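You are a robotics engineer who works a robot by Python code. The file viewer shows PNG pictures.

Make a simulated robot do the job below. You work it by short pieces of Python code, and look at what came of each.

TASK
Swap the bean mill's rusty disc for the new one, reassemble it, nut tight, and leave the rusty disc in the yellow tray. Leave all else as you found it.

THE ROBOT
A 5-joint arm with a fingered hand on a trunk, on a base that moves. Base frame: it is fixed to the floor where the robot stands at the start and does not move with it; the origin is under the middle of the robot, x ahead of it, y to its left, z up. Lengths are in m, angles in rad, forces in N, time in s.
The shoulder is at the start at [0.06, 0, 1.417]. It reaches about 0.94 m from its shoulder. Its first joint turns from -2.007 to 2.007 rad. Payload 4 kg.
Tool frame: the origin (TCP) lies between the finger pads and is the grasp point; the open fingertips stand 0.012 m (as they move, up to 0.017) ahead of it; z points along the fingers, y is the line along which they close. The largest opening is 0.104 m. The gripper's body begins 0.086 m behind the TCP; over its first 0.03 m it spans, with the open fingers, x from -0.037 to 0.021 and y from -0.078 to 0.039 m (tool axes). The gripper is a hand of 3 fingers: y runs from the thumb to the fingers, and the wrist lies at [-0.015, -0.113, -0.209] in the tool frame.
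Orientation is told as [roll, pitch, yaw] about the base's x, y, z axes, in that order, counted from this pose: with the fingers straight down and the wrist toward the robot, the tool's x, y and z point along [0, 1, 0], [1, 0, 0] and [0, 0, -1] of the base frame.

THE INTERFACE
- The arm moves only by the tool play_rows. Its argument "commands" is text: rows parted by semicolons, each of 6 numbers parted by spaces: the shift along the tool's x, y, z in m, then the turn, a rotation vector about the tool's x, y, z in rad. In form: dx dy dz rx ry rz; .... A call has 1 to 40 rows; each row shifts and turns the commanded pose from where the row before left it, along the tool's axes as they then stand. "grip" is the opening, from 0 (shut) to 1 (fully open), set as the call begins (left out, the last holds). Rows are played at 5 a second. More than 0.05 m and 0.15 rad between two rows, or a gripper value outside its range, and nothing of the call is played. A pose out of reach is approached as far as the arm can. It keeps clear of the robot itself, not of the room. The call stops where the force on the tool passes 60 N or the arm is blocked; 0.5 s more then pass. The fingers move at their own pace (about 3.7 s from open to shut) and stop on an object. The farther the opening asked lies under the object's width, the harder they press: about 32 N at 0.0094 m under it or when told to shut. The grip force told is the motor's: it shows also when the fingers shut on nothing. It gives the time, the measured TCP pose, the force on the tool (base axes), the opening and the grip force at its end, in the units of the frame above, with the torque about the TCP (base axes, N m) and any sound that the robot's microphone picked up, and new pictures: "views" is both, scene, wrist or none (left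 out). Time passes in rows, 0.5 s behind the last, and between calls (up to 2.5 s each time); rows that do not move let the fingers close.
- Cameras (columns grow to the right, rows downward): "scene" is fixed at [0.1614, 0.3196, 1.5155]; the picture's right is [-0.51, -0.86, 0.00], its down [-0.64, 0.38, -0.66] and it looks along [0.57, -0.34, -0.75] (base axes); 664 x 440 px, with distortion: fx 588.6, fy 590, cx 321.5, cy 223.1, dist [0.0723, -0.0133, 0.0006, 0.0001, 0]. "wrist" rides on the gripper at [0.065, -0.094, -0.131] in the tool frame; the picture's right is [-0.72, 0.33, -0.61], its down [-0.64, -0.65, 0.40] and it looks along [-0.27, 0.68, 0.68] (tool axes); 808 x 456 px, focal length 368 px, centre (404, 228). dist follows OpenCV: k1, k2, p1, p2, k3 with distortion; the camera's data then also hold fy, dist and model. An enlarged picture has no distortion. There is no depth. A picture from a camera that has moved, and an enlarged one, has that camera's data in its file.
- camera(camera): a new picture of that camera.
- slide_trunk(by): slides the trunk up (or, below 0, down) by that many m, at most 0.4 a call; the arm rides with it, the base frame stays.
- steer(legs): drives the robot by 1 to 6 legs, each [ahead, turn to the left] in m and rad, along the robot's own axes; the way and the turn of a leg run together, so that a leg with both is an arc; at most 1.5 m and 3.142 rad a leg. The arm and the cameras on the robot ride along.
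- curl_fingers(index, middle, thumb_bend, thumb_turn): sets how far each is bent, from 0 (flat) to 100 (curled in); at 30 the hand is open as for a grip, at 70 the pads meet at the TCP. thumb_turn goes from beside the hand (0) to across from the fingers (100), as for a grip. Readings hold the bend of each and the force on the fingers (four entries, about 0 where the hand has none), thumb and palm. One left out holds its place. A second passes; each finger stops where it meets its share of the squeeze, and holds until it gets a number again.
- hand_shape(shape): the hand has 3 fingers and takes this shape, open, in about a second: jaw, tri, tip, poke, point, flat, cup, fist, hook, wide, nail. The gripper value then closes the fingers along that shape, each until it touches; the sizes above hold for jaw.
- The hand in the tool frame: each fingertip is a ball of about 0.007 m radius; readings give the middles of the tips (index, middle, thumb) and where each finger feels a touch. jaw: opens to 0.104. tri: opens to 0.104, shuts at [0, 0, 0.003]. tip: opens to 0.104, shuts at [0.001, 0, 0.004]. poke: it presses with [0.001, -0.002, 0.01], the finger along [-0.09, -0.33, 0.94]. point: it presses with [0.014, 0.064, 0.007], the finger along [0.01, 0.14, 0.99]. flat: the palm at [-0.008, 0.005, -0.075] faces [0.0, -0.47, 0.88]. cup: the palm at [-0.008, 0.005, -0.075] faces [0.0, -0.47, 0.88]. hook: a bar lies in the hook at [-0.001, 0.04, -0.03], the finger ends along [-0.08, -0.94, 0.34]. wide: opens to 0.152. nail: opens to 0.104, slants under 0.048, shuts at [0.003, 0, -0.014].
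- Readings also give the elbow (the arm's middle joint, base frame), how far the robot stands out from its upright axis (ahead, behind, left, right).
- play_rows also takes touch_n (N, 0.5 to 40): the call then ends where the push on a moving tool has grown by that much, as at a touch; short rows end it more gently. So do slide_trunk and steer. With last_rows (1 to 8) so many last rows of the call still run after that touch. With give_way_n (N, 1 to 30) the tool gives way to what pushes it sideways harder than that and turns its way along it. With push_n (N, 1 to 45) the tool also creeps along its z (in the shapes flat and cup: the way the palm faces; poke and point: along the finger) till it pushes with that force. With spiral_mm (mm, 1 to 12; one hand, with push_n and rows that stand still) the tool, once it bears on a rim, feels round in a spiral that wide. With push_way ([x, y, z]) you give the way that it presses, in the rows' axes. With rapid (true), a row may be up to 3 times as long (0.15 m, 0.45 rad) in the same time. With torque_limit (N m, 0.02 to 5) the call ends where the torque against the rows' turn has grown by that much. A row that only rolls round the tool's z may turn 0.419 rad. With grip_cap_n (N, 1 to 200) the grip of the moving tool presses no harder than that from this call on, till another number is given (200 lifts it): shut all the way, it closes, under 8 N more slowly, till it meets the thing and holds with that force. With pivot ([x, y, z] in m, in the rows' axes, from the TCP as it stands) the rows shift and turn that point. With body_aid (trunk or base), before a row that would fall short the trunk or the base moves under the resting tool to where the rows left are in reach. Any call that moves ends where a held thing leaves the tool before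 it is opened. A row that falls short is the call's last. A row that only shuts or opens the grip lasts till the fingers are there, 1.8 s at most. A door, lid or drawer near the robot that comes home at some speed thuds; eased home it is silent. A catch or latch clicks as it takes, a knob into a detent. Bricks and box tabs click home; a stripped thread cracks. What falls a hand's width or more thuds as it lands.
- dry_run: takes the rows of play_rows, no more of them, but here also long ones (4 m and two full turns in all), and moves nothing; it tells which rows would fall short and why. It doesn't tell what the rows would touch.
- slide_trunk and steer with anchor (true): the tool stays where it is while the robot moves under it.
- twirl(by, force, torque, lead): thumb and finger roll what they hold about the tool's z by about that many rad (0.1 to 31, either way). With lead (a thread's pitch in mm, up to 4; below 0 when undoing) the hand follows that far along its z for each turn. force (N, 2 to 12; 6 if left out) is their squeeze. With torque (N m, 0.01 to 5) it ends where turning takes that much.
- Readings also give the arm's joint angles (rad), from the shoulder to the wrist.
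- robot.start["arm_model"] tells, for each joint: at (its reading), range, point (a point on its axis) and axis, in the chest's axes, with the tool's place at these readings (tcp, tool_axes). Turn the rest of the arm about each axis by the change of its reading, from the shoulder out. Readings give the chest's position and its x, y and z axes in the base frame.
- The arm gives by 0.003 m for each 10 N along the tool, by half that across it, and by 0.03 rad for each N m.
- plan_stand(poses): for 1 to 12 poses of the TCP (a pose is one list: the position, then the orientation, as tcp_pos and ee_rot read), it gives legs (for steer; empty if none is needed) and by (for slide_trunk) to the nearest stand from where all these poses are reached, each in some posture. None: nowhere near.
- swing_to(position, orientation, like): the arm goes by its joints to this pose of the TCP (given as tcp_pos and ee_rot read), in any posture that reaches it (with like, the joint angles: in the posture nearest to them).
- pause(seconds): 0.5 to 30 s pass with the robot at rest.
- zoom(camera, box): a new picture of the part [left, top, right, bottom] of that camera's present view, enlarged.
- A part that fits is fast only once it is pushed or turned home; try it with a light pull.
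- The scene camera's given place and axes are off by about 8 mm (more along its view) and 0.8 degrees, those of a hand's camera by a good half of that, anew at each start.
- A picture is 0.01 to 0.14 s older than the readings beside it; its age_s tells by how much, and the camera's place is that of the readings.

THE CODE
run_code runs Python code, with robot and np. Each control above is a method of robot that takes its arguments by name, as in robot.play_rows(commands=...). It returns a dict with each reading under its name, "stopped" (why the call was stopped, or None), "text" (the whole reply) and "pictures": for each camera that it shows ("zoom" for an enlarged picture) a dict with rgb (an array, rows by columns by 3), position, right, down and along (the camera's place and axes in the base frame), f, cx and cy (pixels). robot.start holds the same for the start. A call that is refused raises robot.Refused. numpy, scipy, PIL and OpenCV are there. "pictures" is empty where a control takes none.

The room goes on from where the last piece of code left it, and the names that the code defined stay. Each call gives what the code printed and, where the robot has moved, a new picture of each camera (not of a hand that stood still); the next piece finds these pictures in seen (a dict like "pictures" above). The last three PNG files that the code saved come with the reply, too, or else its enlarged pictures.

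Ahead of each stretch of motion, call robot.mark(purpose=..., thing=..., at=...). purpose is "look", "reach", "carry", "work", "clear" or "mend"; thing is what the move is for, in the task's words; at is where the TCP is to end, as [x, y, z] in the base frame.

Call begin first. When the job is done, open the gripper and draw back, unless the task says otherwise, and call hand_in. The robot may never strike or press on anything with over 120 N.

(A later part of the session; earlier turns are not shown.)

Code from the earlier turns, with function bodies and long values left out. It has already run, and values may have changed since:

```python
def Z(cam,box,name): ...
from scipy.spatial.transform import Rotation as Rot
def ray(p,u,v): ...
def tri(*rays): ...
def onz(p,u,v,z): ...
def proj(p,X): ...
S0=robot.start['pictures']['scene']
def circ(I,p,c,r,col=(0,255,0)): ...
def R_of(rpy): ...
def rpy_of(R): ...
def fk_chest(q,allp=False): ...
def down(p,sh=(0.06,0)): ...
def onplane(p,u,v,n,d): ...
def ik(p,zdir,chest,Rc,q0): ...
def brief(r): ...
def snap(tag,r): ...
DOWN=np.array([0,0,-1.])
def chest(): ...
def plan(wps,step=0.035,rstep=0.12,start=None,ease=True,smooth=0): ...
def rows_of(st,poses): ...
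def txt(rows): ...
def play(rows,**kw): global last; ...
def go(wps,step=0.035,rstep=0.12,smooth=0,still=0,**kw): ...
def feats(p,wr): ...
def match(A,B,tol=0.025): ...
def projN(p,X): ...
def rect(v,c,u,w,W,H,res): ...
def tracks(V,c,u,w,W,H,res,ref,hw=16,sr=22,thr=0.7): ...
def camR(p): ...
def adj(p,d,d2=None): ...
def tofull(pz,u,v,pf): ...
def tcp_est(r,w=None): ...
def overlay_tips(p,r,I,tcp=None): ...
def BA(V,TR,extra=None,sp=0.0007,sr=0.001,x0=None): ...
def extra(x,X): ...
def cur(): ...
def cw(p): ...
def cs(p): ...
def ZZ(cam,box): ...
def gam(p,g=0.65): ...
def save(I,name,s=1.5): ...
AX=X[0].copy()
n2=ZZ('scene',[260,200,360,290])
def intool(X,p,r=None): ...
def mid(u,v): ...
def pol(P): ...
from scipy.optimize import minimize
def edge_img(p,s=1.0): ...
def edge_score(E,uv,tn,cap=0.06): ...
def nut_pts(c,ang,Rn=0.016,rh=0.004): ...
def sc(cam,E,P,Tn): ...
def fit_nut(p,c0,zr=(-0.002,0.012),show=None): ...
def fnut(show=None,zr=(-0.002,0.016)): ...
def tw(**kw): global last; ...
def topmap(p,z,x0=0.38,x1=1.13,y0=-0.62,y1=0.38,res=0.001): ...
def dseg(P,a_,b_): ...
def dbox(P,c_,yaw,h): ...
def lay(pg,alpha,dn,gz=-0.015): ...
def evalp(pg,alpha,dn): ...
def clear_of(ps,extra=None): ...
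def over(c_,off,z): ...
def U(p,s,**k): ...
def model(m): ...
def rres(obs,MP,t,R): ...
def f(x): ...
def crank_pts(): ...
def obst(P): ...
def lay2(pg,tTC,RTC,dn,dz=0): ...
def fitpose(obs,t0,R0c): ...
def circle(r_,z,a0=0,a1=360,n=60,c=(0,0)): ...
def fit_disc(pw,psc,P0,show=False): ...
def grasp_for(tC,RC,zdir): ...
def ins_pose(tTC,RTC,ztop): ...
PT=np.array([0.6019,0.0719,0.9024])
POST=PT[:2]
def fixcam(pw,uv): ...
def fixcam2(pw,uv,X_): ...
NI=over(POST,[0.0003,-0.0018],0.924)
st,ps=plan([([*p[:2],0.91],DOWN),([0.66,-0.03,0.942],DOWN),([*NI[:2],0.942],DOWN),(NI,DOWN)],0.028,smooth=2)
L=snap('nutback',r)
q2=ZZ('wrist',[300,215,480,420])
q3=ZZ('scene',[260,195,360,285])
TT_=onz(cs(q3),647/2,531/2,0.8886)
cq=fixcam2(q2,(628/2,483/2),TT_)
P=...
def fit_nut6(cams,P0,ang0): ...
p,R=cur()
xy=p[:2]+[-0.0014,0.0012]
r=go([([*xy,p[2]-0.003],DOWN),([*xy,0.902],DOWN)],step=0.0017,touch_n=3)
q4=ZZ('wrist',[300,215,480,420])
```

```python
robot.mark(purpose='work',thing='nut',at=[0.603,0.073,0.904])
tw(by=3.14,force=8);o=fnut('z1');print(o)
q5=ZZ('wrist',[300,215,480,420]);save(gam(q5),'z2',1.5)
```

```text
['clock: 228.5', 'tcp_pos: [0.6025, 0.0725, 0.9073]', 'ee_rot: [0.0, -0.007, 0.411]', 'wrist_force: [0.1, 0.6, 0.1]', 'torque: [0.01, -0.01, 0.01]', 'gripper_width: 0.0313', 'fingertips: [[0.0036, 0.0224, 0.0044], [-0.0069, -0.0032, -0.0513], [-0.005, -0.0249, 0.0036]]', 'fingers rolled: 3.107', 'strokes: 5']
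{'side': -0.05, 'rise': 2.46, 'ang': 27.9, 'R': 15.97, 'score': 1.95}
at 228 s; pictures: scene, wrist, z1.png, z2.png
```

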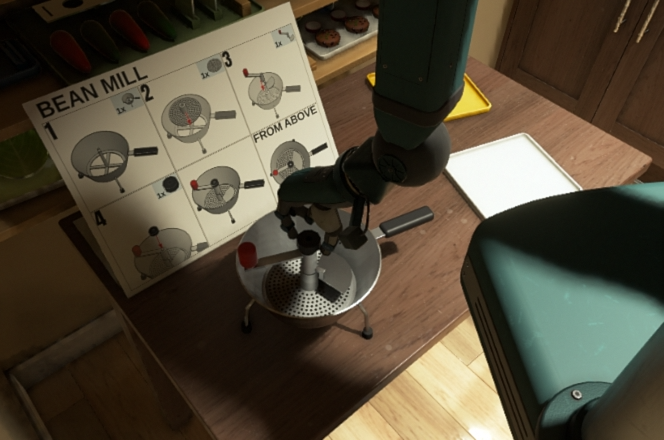

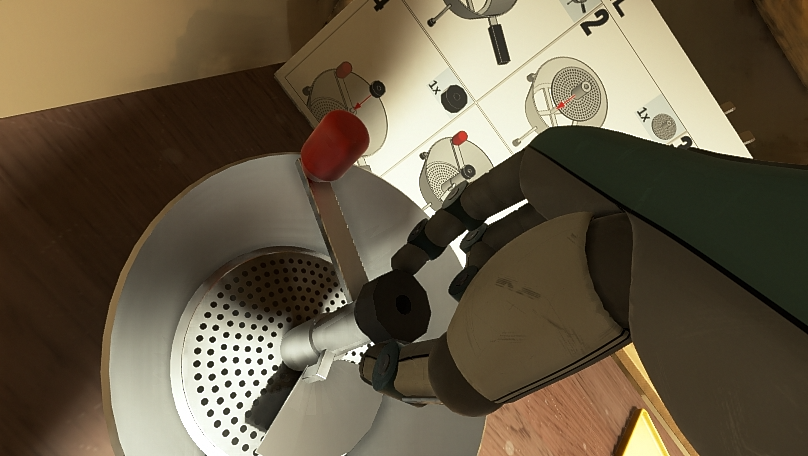

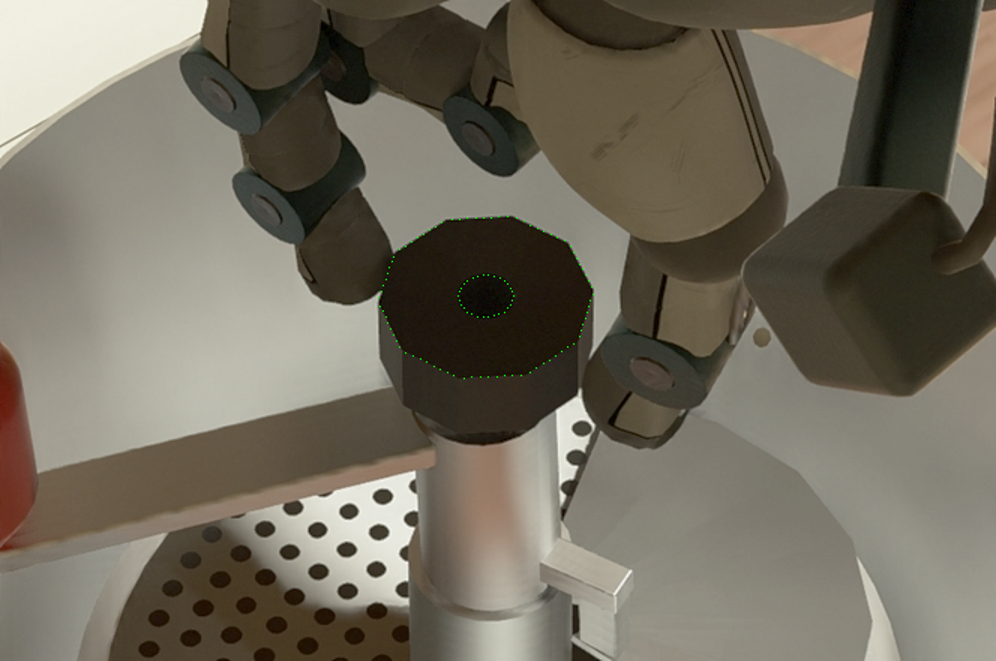

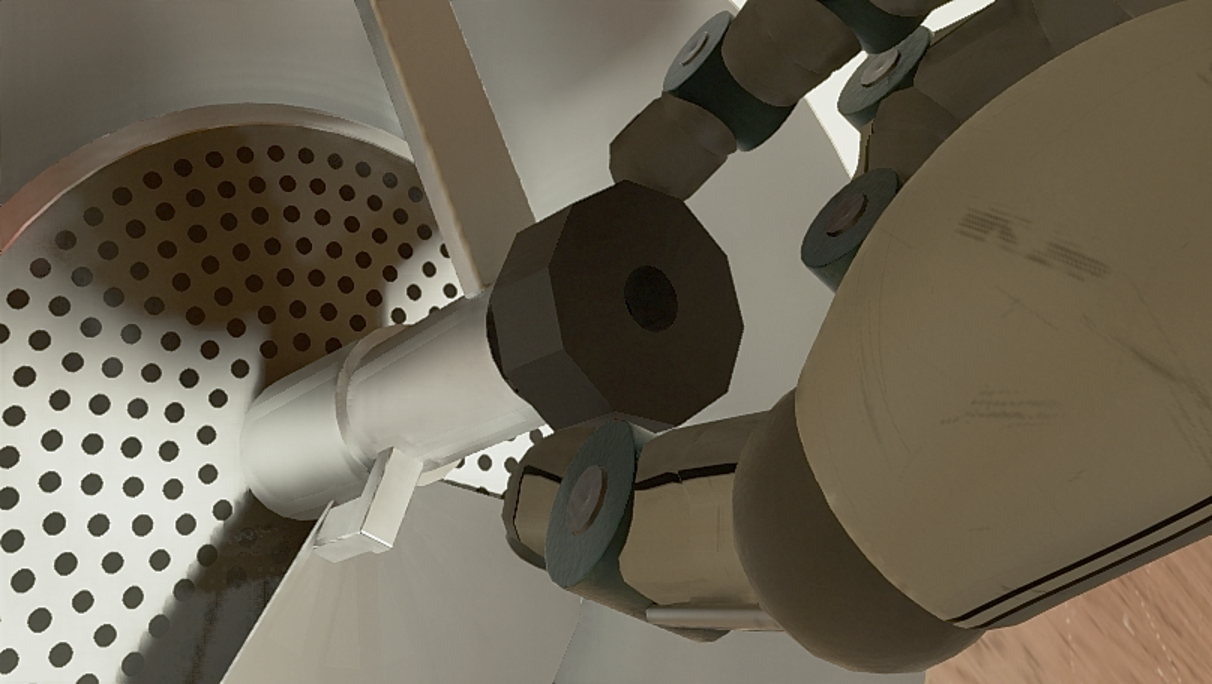

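```python
last=robot.play_rows(commands='0 0 0.0027 0 0 0')
for i in range(2):
    tw(by=3.14,force=8);o=fnut('z1');print(o)
tw(by=3.14,force=8);o=fnut('z1');print(o)
q5=ZZ('wrist',[300,215,480,420]);save(gam(q5),'z2',1.5)
```

```text
['clock: 241.8', 'tcp_pos: [0.6032, 0.0727, 0.9043]', 'ee_rot: [-0.001, -0.007, 0.411]', 'wrist_force: [0.3, -0.3, -0.2]', 'mean force: [0.25, -0.39, 0.05]', 'torque: [-0.03, 0.0, -0.02]', 'gripper_width: 0.0324', 'fingertips: [[0.0069, 0.023, 0.004], [-0.0076, -0.0026, -0.0506], [-0.0062, -0.0242, 0.0031]]', 'fingers rolled: 3.107', 'strokes: 5']
{'side': -0.02, 'rise': 1.59, 'ang': 34.2, 'R': 15.95, 'score': 2.1}
['clock: 256.9', 'tcp_pos: [0.6032, 0.0728, 0.9043]', 'ee_rot: [-0.001, -0.007, 0.411]', 'wrist_force: [-0.1, -0.2, 0.2]', 'mean force: [-0.57, -0.35, 0.02]', 'torque: [0.01, 0.02, 0.01]', 'gripper_width: 0.0261', 'fingertips: [[0.0053, 0.0227, 0.0045], [-0.0086, -0.0028, -0.0526], [-0.0059, -0.0223, 0.0039]]', 'fingers rolled: 3.194', 'strokes: 6']
{'side': -0.01, 'rise': 0.74, 'ang': 0.7, 'R': 15.95, 'score': 2.05}
['clock: 270.0', 'tcp_pos: [0.6032, 0.0728, 0.9043]', 'ee_rot: [-0.001, -0.007, 0.411]', 'wrist_force: [0.2, 0.1, 0.4]', 'mean force: [-1.28, -1.08, 0.2]', 'torque: [0.01, 0.0, 0.02]', 'gripper_width: 0.0321', 'fingertips: [[0.0069, 0.0241, 0.004], [-0.0085, -0.0028, -0.0511], [-0.0073, -0.0247, 0.0036]]', 'fingers rolled: 3.107', 'strokes: 5']
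{'side': -0.05, 'rise': -0.17, 'ang': 33.9, 'R': 15.95, 'score': 2.05}
at 270 s; pictures: scene, wrist, z1.png, z2.png
```

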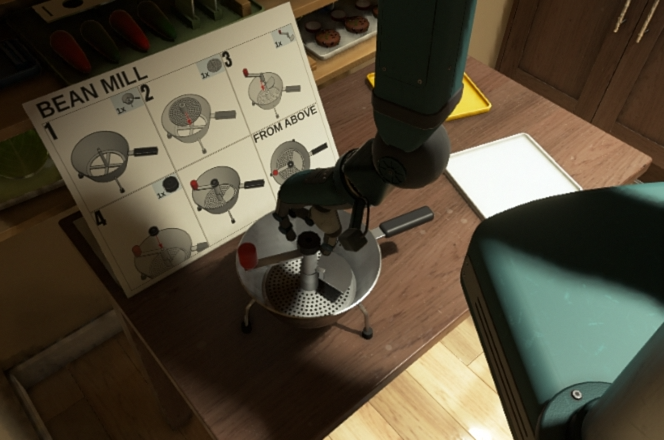

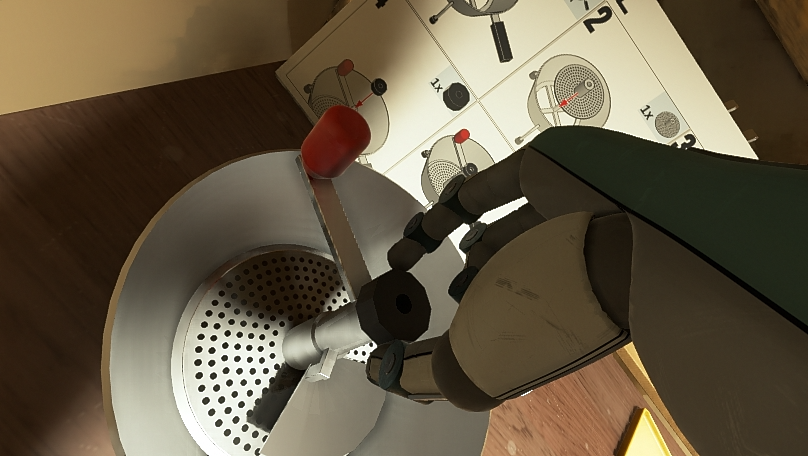

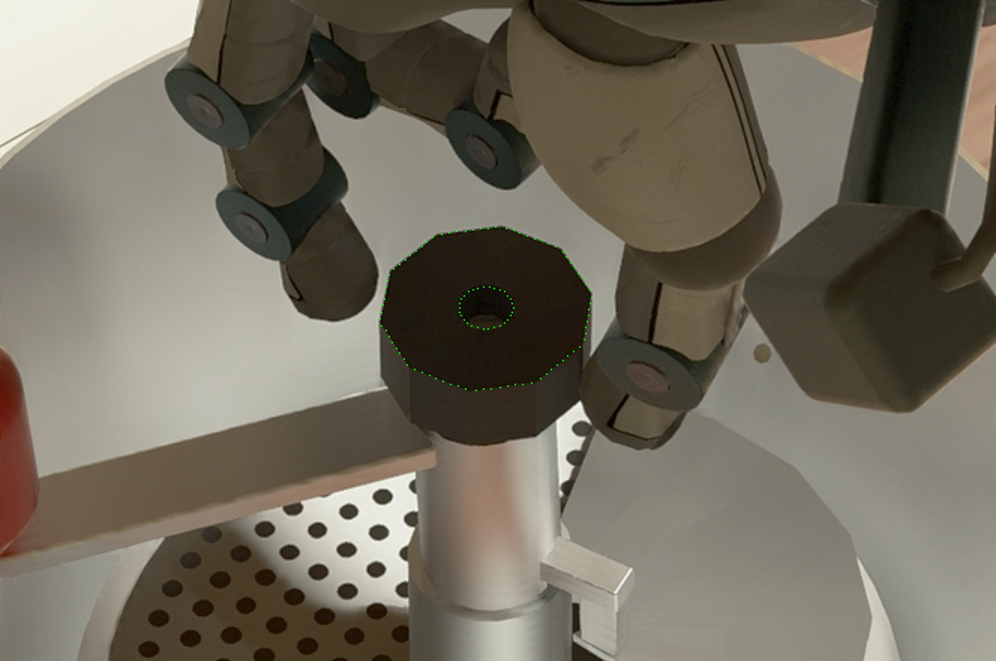

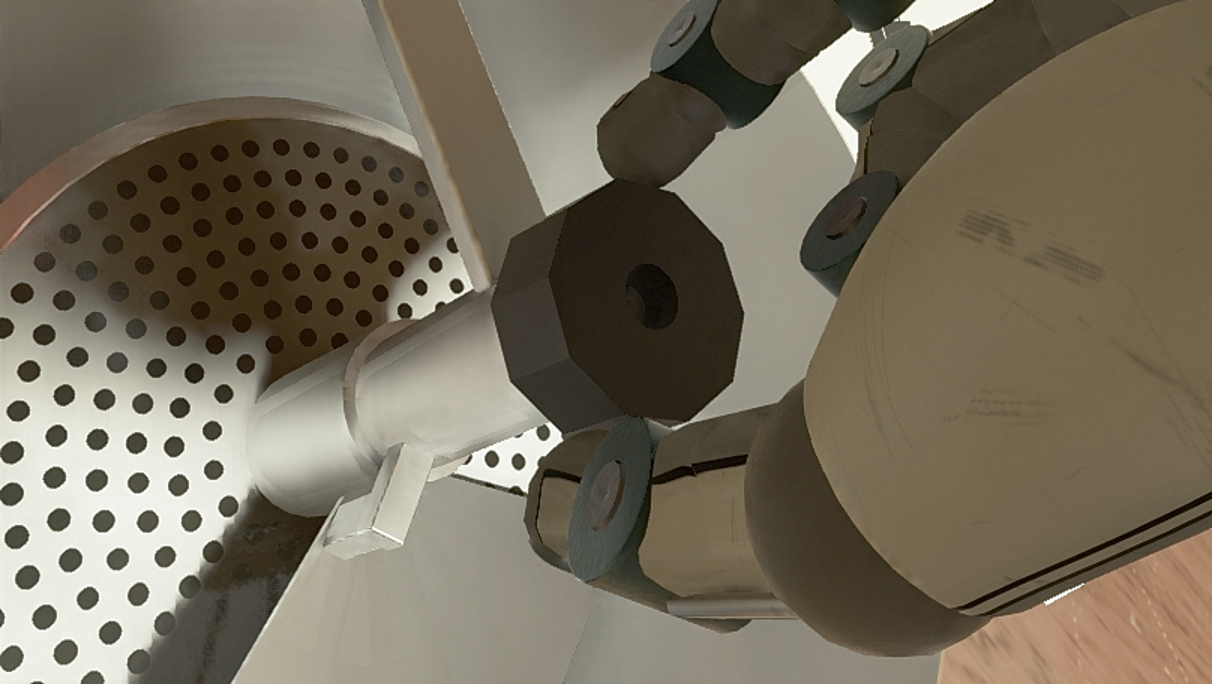

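```python
hb0=ZZ('scene',[220,185,440,350])
tw(by=1.5,force=10,torque=0.15);o=fnut('z1');print(o)
hb1=ZZ('scene',[220,185,440,350]);save(np.hstack([gam(hb0),gam(hb1)]),'z2',1.2)
```

```text
['clock: 309.4', 'tcp_pos: [0.6002, 0.0785, 0.9047]', 'ee_rot: [-0.02, 0.001, 0.453]', 'wrist_force: [-0.1, 0.0, 0.2]', 'torque: [-0.06, -0.03, 0.0]', 'gripper_width: 0.0475', 'fingertips: [[-0.0006, 0.0316, 0.0037], [-0.0087, -0.0042, -0.047], [-0.0006, -0.0322, 0.003]]', 'fingers rolled: 1.361', 'strokes: 4', 'stopped: it turns too hard, or the strokes slip, at about 0.05 N m']
{'side': -0.02, 'rise': -0.43, 'ang': 32.7, 'R': 15.95, 'score': 2.08}
at 309 s; pictures: scene, wrist, z1.png, z2.png
```

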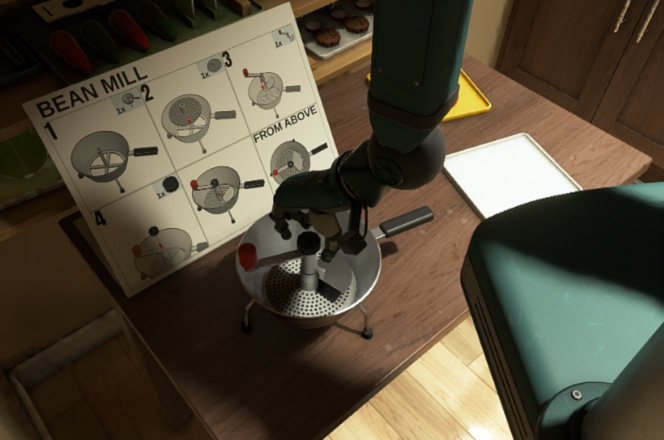

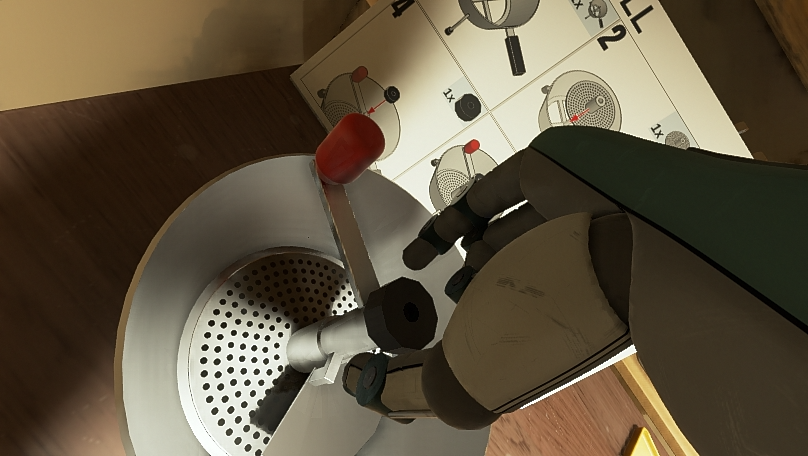

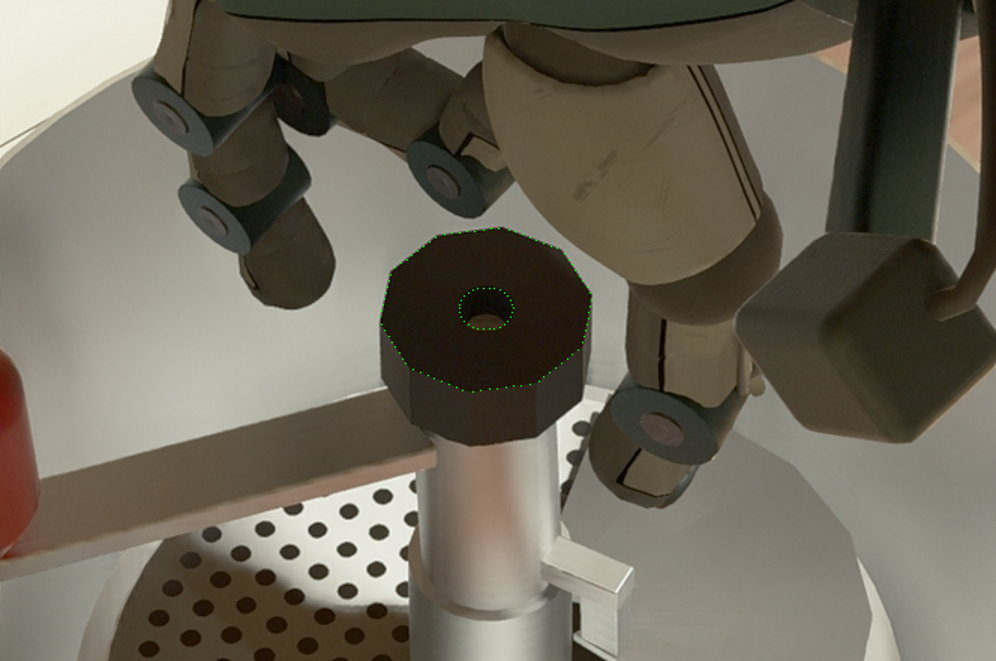

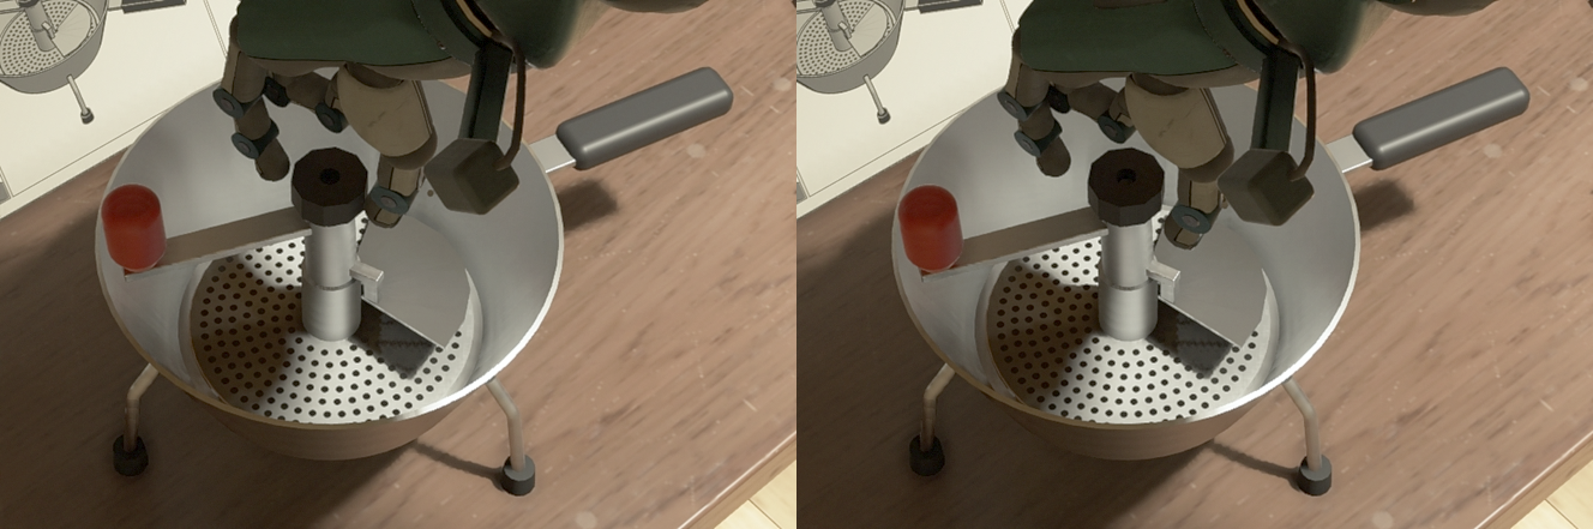

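```python
NI=over(POST,[0.0,-0.0018],0.9038)
robot.mark(purpose='work',thing='nut',at=list(map(float,NI)))
r=go([(NI,DOWN)],step=0.004,rstep=0.05);print(cur()[0],NI)
q6=ZZ('wrist',[300,215,480,420]);save(gam(q6),'z2',1.5)
if np.linalg.norm(cur()[0]-NI)<0.002:
    tw(by=0.6,force=12);o=fnut('z1');print(o,fnut())
```

```text
clock 310.3 | stopped None | tcp_pos [0.6035, 0.0716, 0.9044] | ee_rot [-0.002, -0.004, 0.412] | wrist_force [0.3, 0.2, -0.3] | torque [0.01, 0.01, 0.02] | gripper_width 0.0475 | grasp_force 0.1 | finger forces [0.0, 0.0, 0.0, 0.1, 0.0, 0.1] | fingertips [[-0.0006, 0.0316, 0.0037], [-0.0087, -0.0042, -0.047], [-0.0006, -0.0322, 0.003]] | joint angles [-0.829, 0.812, 0.0, 2.372, 0.0, -0.691, -0.002] | chest position [0.1806, -0.0794, 1.2636] | 
   ["joints allow a turn about the tool's z of: [0.0, 0.0]"]
[0.6039 0.0723 0.9045] [0.6036 0.0726 0.9038]
['clock: 317.8', 'tcp_pos: [0.6039, 0.0716, 0.9041]', 'ee_rot: [-0.002, -0.004, 0.412]', 'wrist_force: [0.0, -0.3, -0.5]', 'mean force: [0.33, -0.06, 0.16]', 'torque: [-0.03, 0.0, -0.01]', 'gripper_width: 0.0364', 'fingertips: [[0.0047, 0.022, 0.0036], [-0.0082, -0.0039, -0.0519], [-0.0046, -0.0262, 0.0033]]', 'fingers rolled: 0.384', 'strokes: 2', 'stopped: it turns too hard, or the strokes slip, at about 0.23 N m']
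{'side': 0.03, 'rise': -0.33, 'ang': 26.4, 'R': 15.94, 'score': 2.01} {'side': 0.02, 'rise': -0.36, 'ang': 26.5, 'R': 15.94, 'score': 2.0}
at 318 s; pictures: scene, wrist, z2.png, z1.png
```

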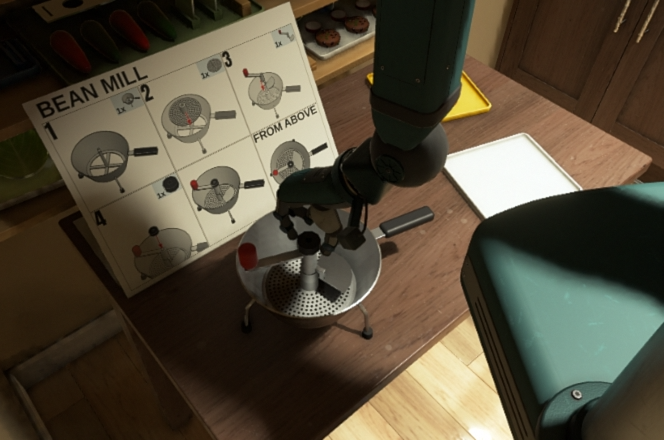

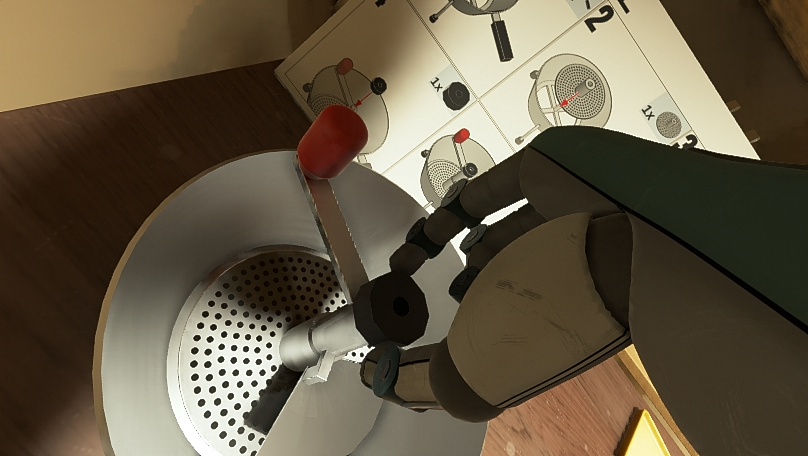

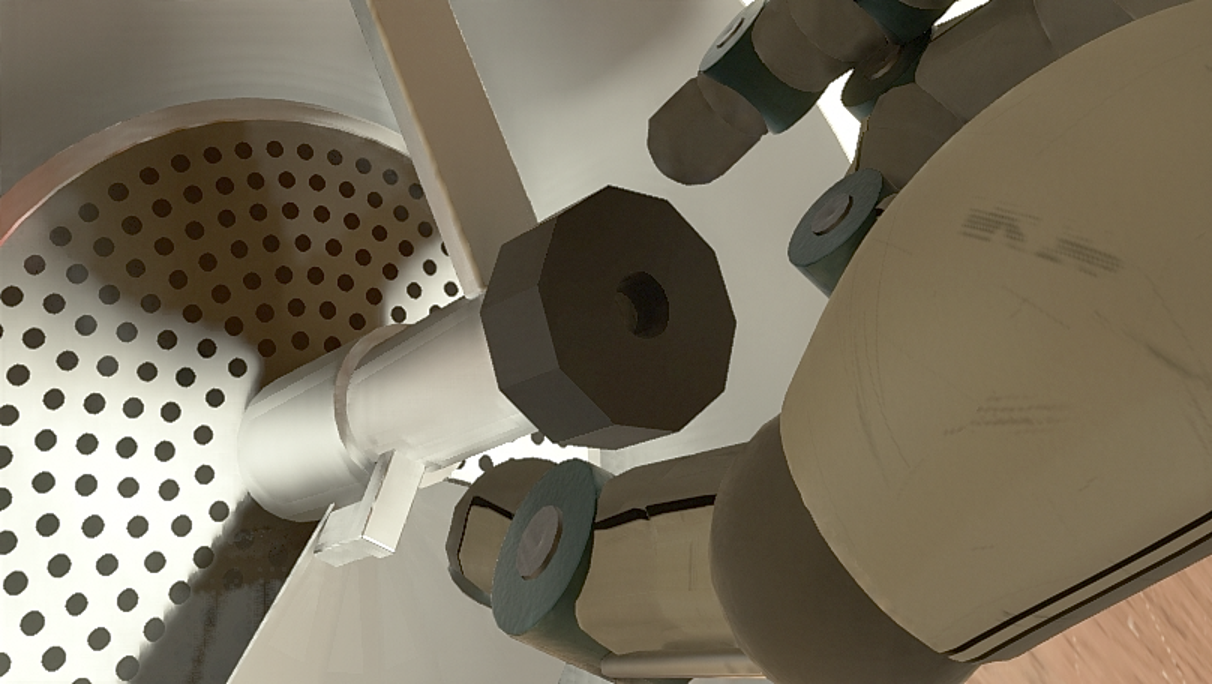

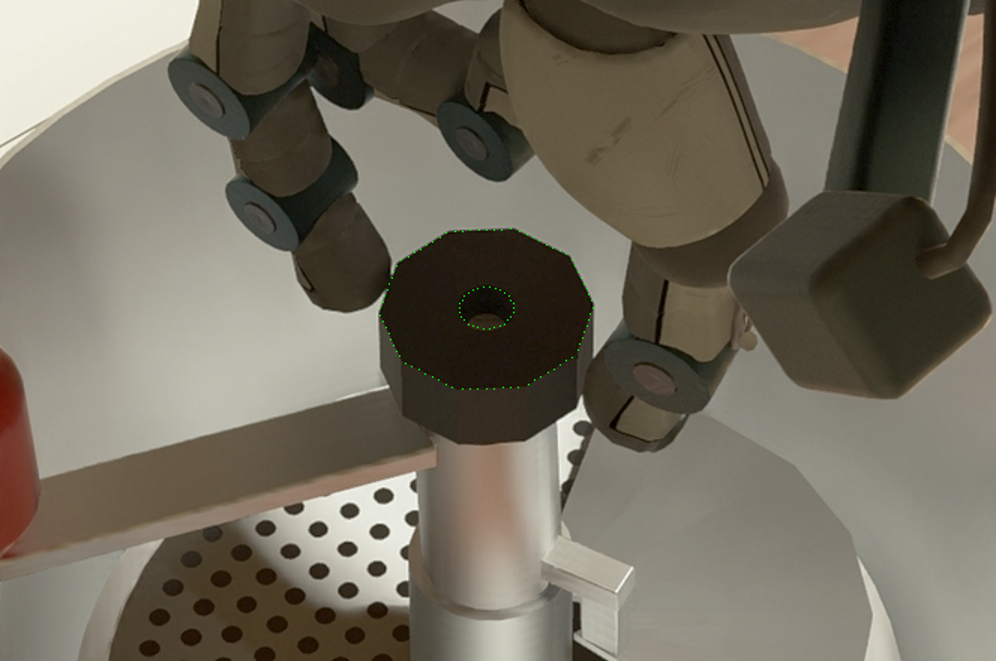

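```python
p,R=cur()
robot.mark(purpose='clear',thing='nut',at=[0.63,-0.10,1.0])
st,ps=plan([([*p[:2],0.975],DOWN),([0.63,-0.10,1.0],DOWN)],0.025,smooth=2)
rows=[np.zeros(6)]*2+rows_of(st,ps);d=robot.dry_run(commands=txt(rows));print(d['text']);assert 'every row' in d['text']
r=play(rows,grip=0.8);L=snap('end',r)
print(fnut())
E1=ZZ('scene',[220,185,440,350]);save(gam(E1),'z1',1.5)
E2=ZZ('scene',[350,40,560,235]);save(gam(E2),'z2',1.5)
save(((S0['rgb'].astype(int)+L['s']['rgb'])//2).astype(np.uint8),'z3',2)
```

```text
every row is in reach
fingertips at the last pose, as now bent (base frame): [[0.652, -0.096, 0.995], [0.627, -0.108, 1.05], [0.604, -0.105, 0.996]]
clock 321.4 | stopped None | tcp_pos [0.6301, -0.1003, 0.9991] | ee_rot [0.004, 0.001, -0.032] | wrist_force [0.3, -0.1, -0.2] | torque [-0.02, 0.04, -0.05] | gripper_width 0.081 | grasp_force 0.1 | finger forces [0.1, 0.1, 0.0, 0.1, 0.0, 0.0] | fingertips [[-0.0009, 0.0487, 0.004], [-0.0087, -0.0038, -0.047], [0.0003, -0.0484, 0.0032]] | joint angles [-0.391, 0.454, 0.0, 2.512, 0.0, -0.466, 0.007] | chest position [0.1805, -0.0796, 1.2636] | 
   ["joints allow a turn about the tool's z of: [0.0, 0.0]"]
{'side': 0.05, 'rise': -0.3, 'ang': 26.7, 'R': 15.98, 'score': 1.81}
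at 321 s; pictures: scene, wrist, z1.png, z2.png, z3.png
```

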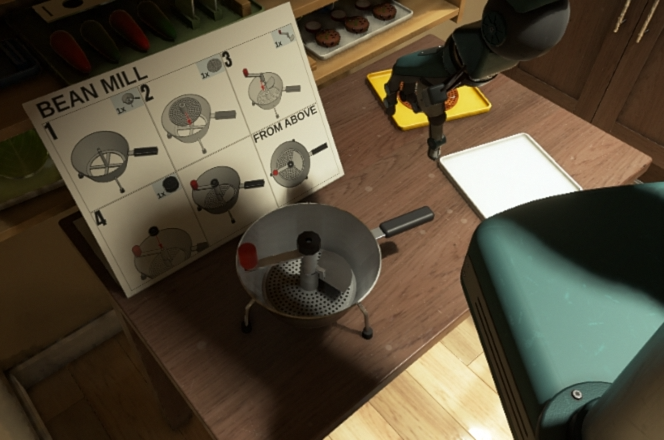

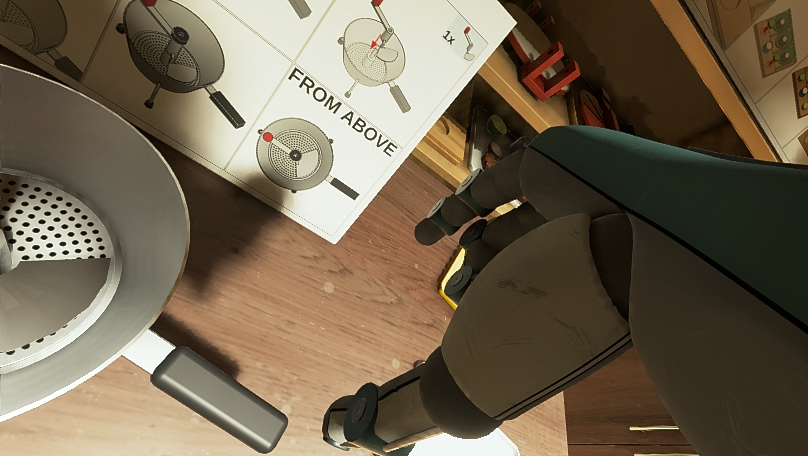

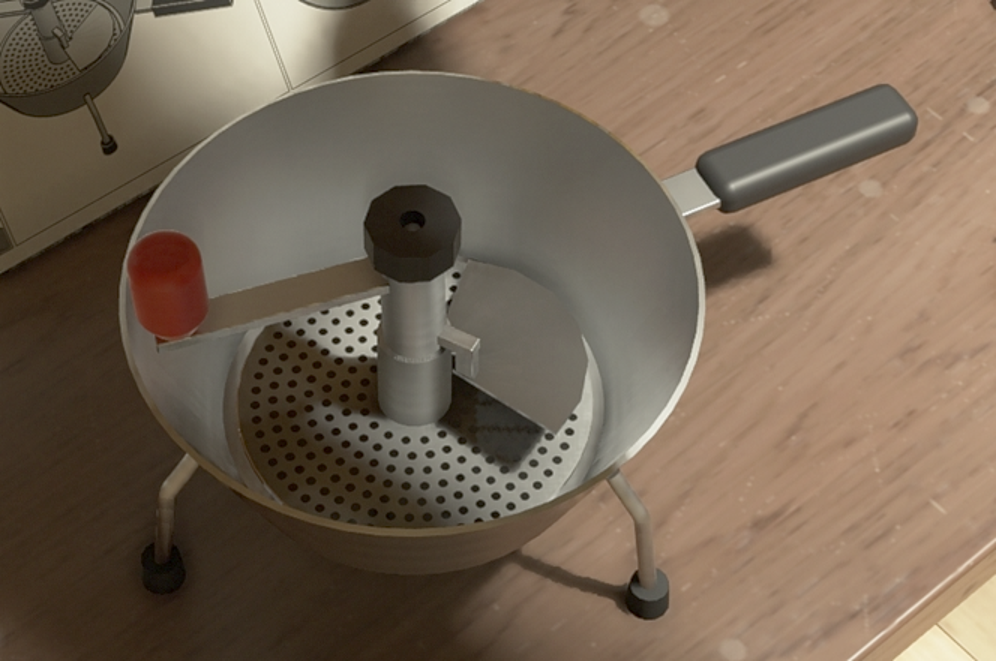

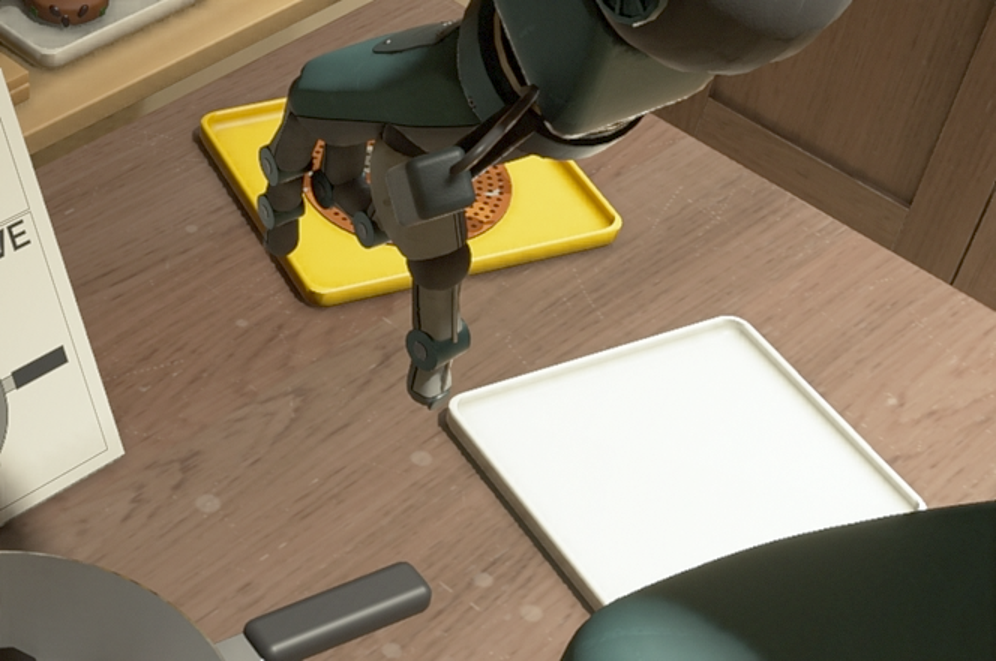

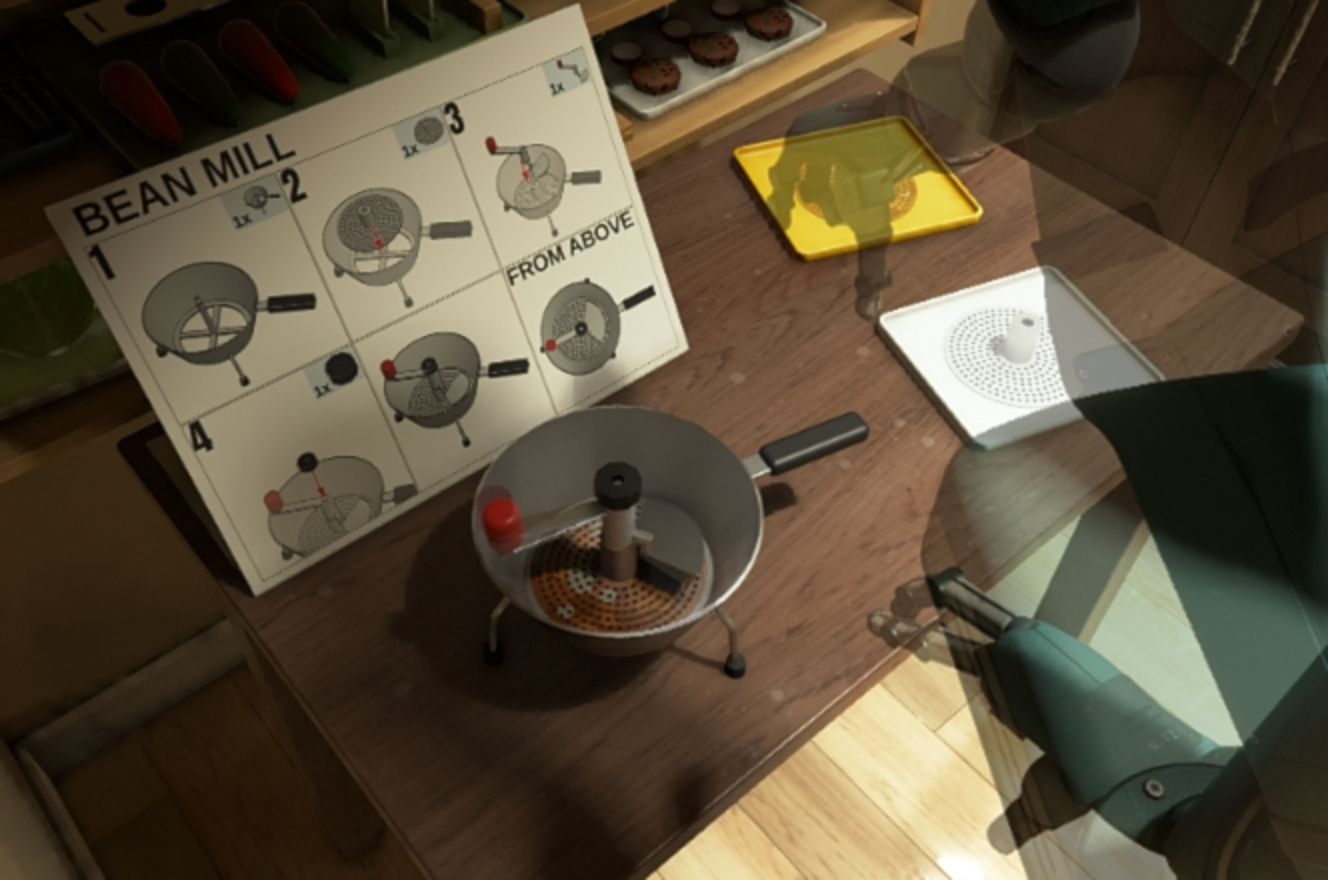

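Request:
hand_in()

```text
Handed in.
```

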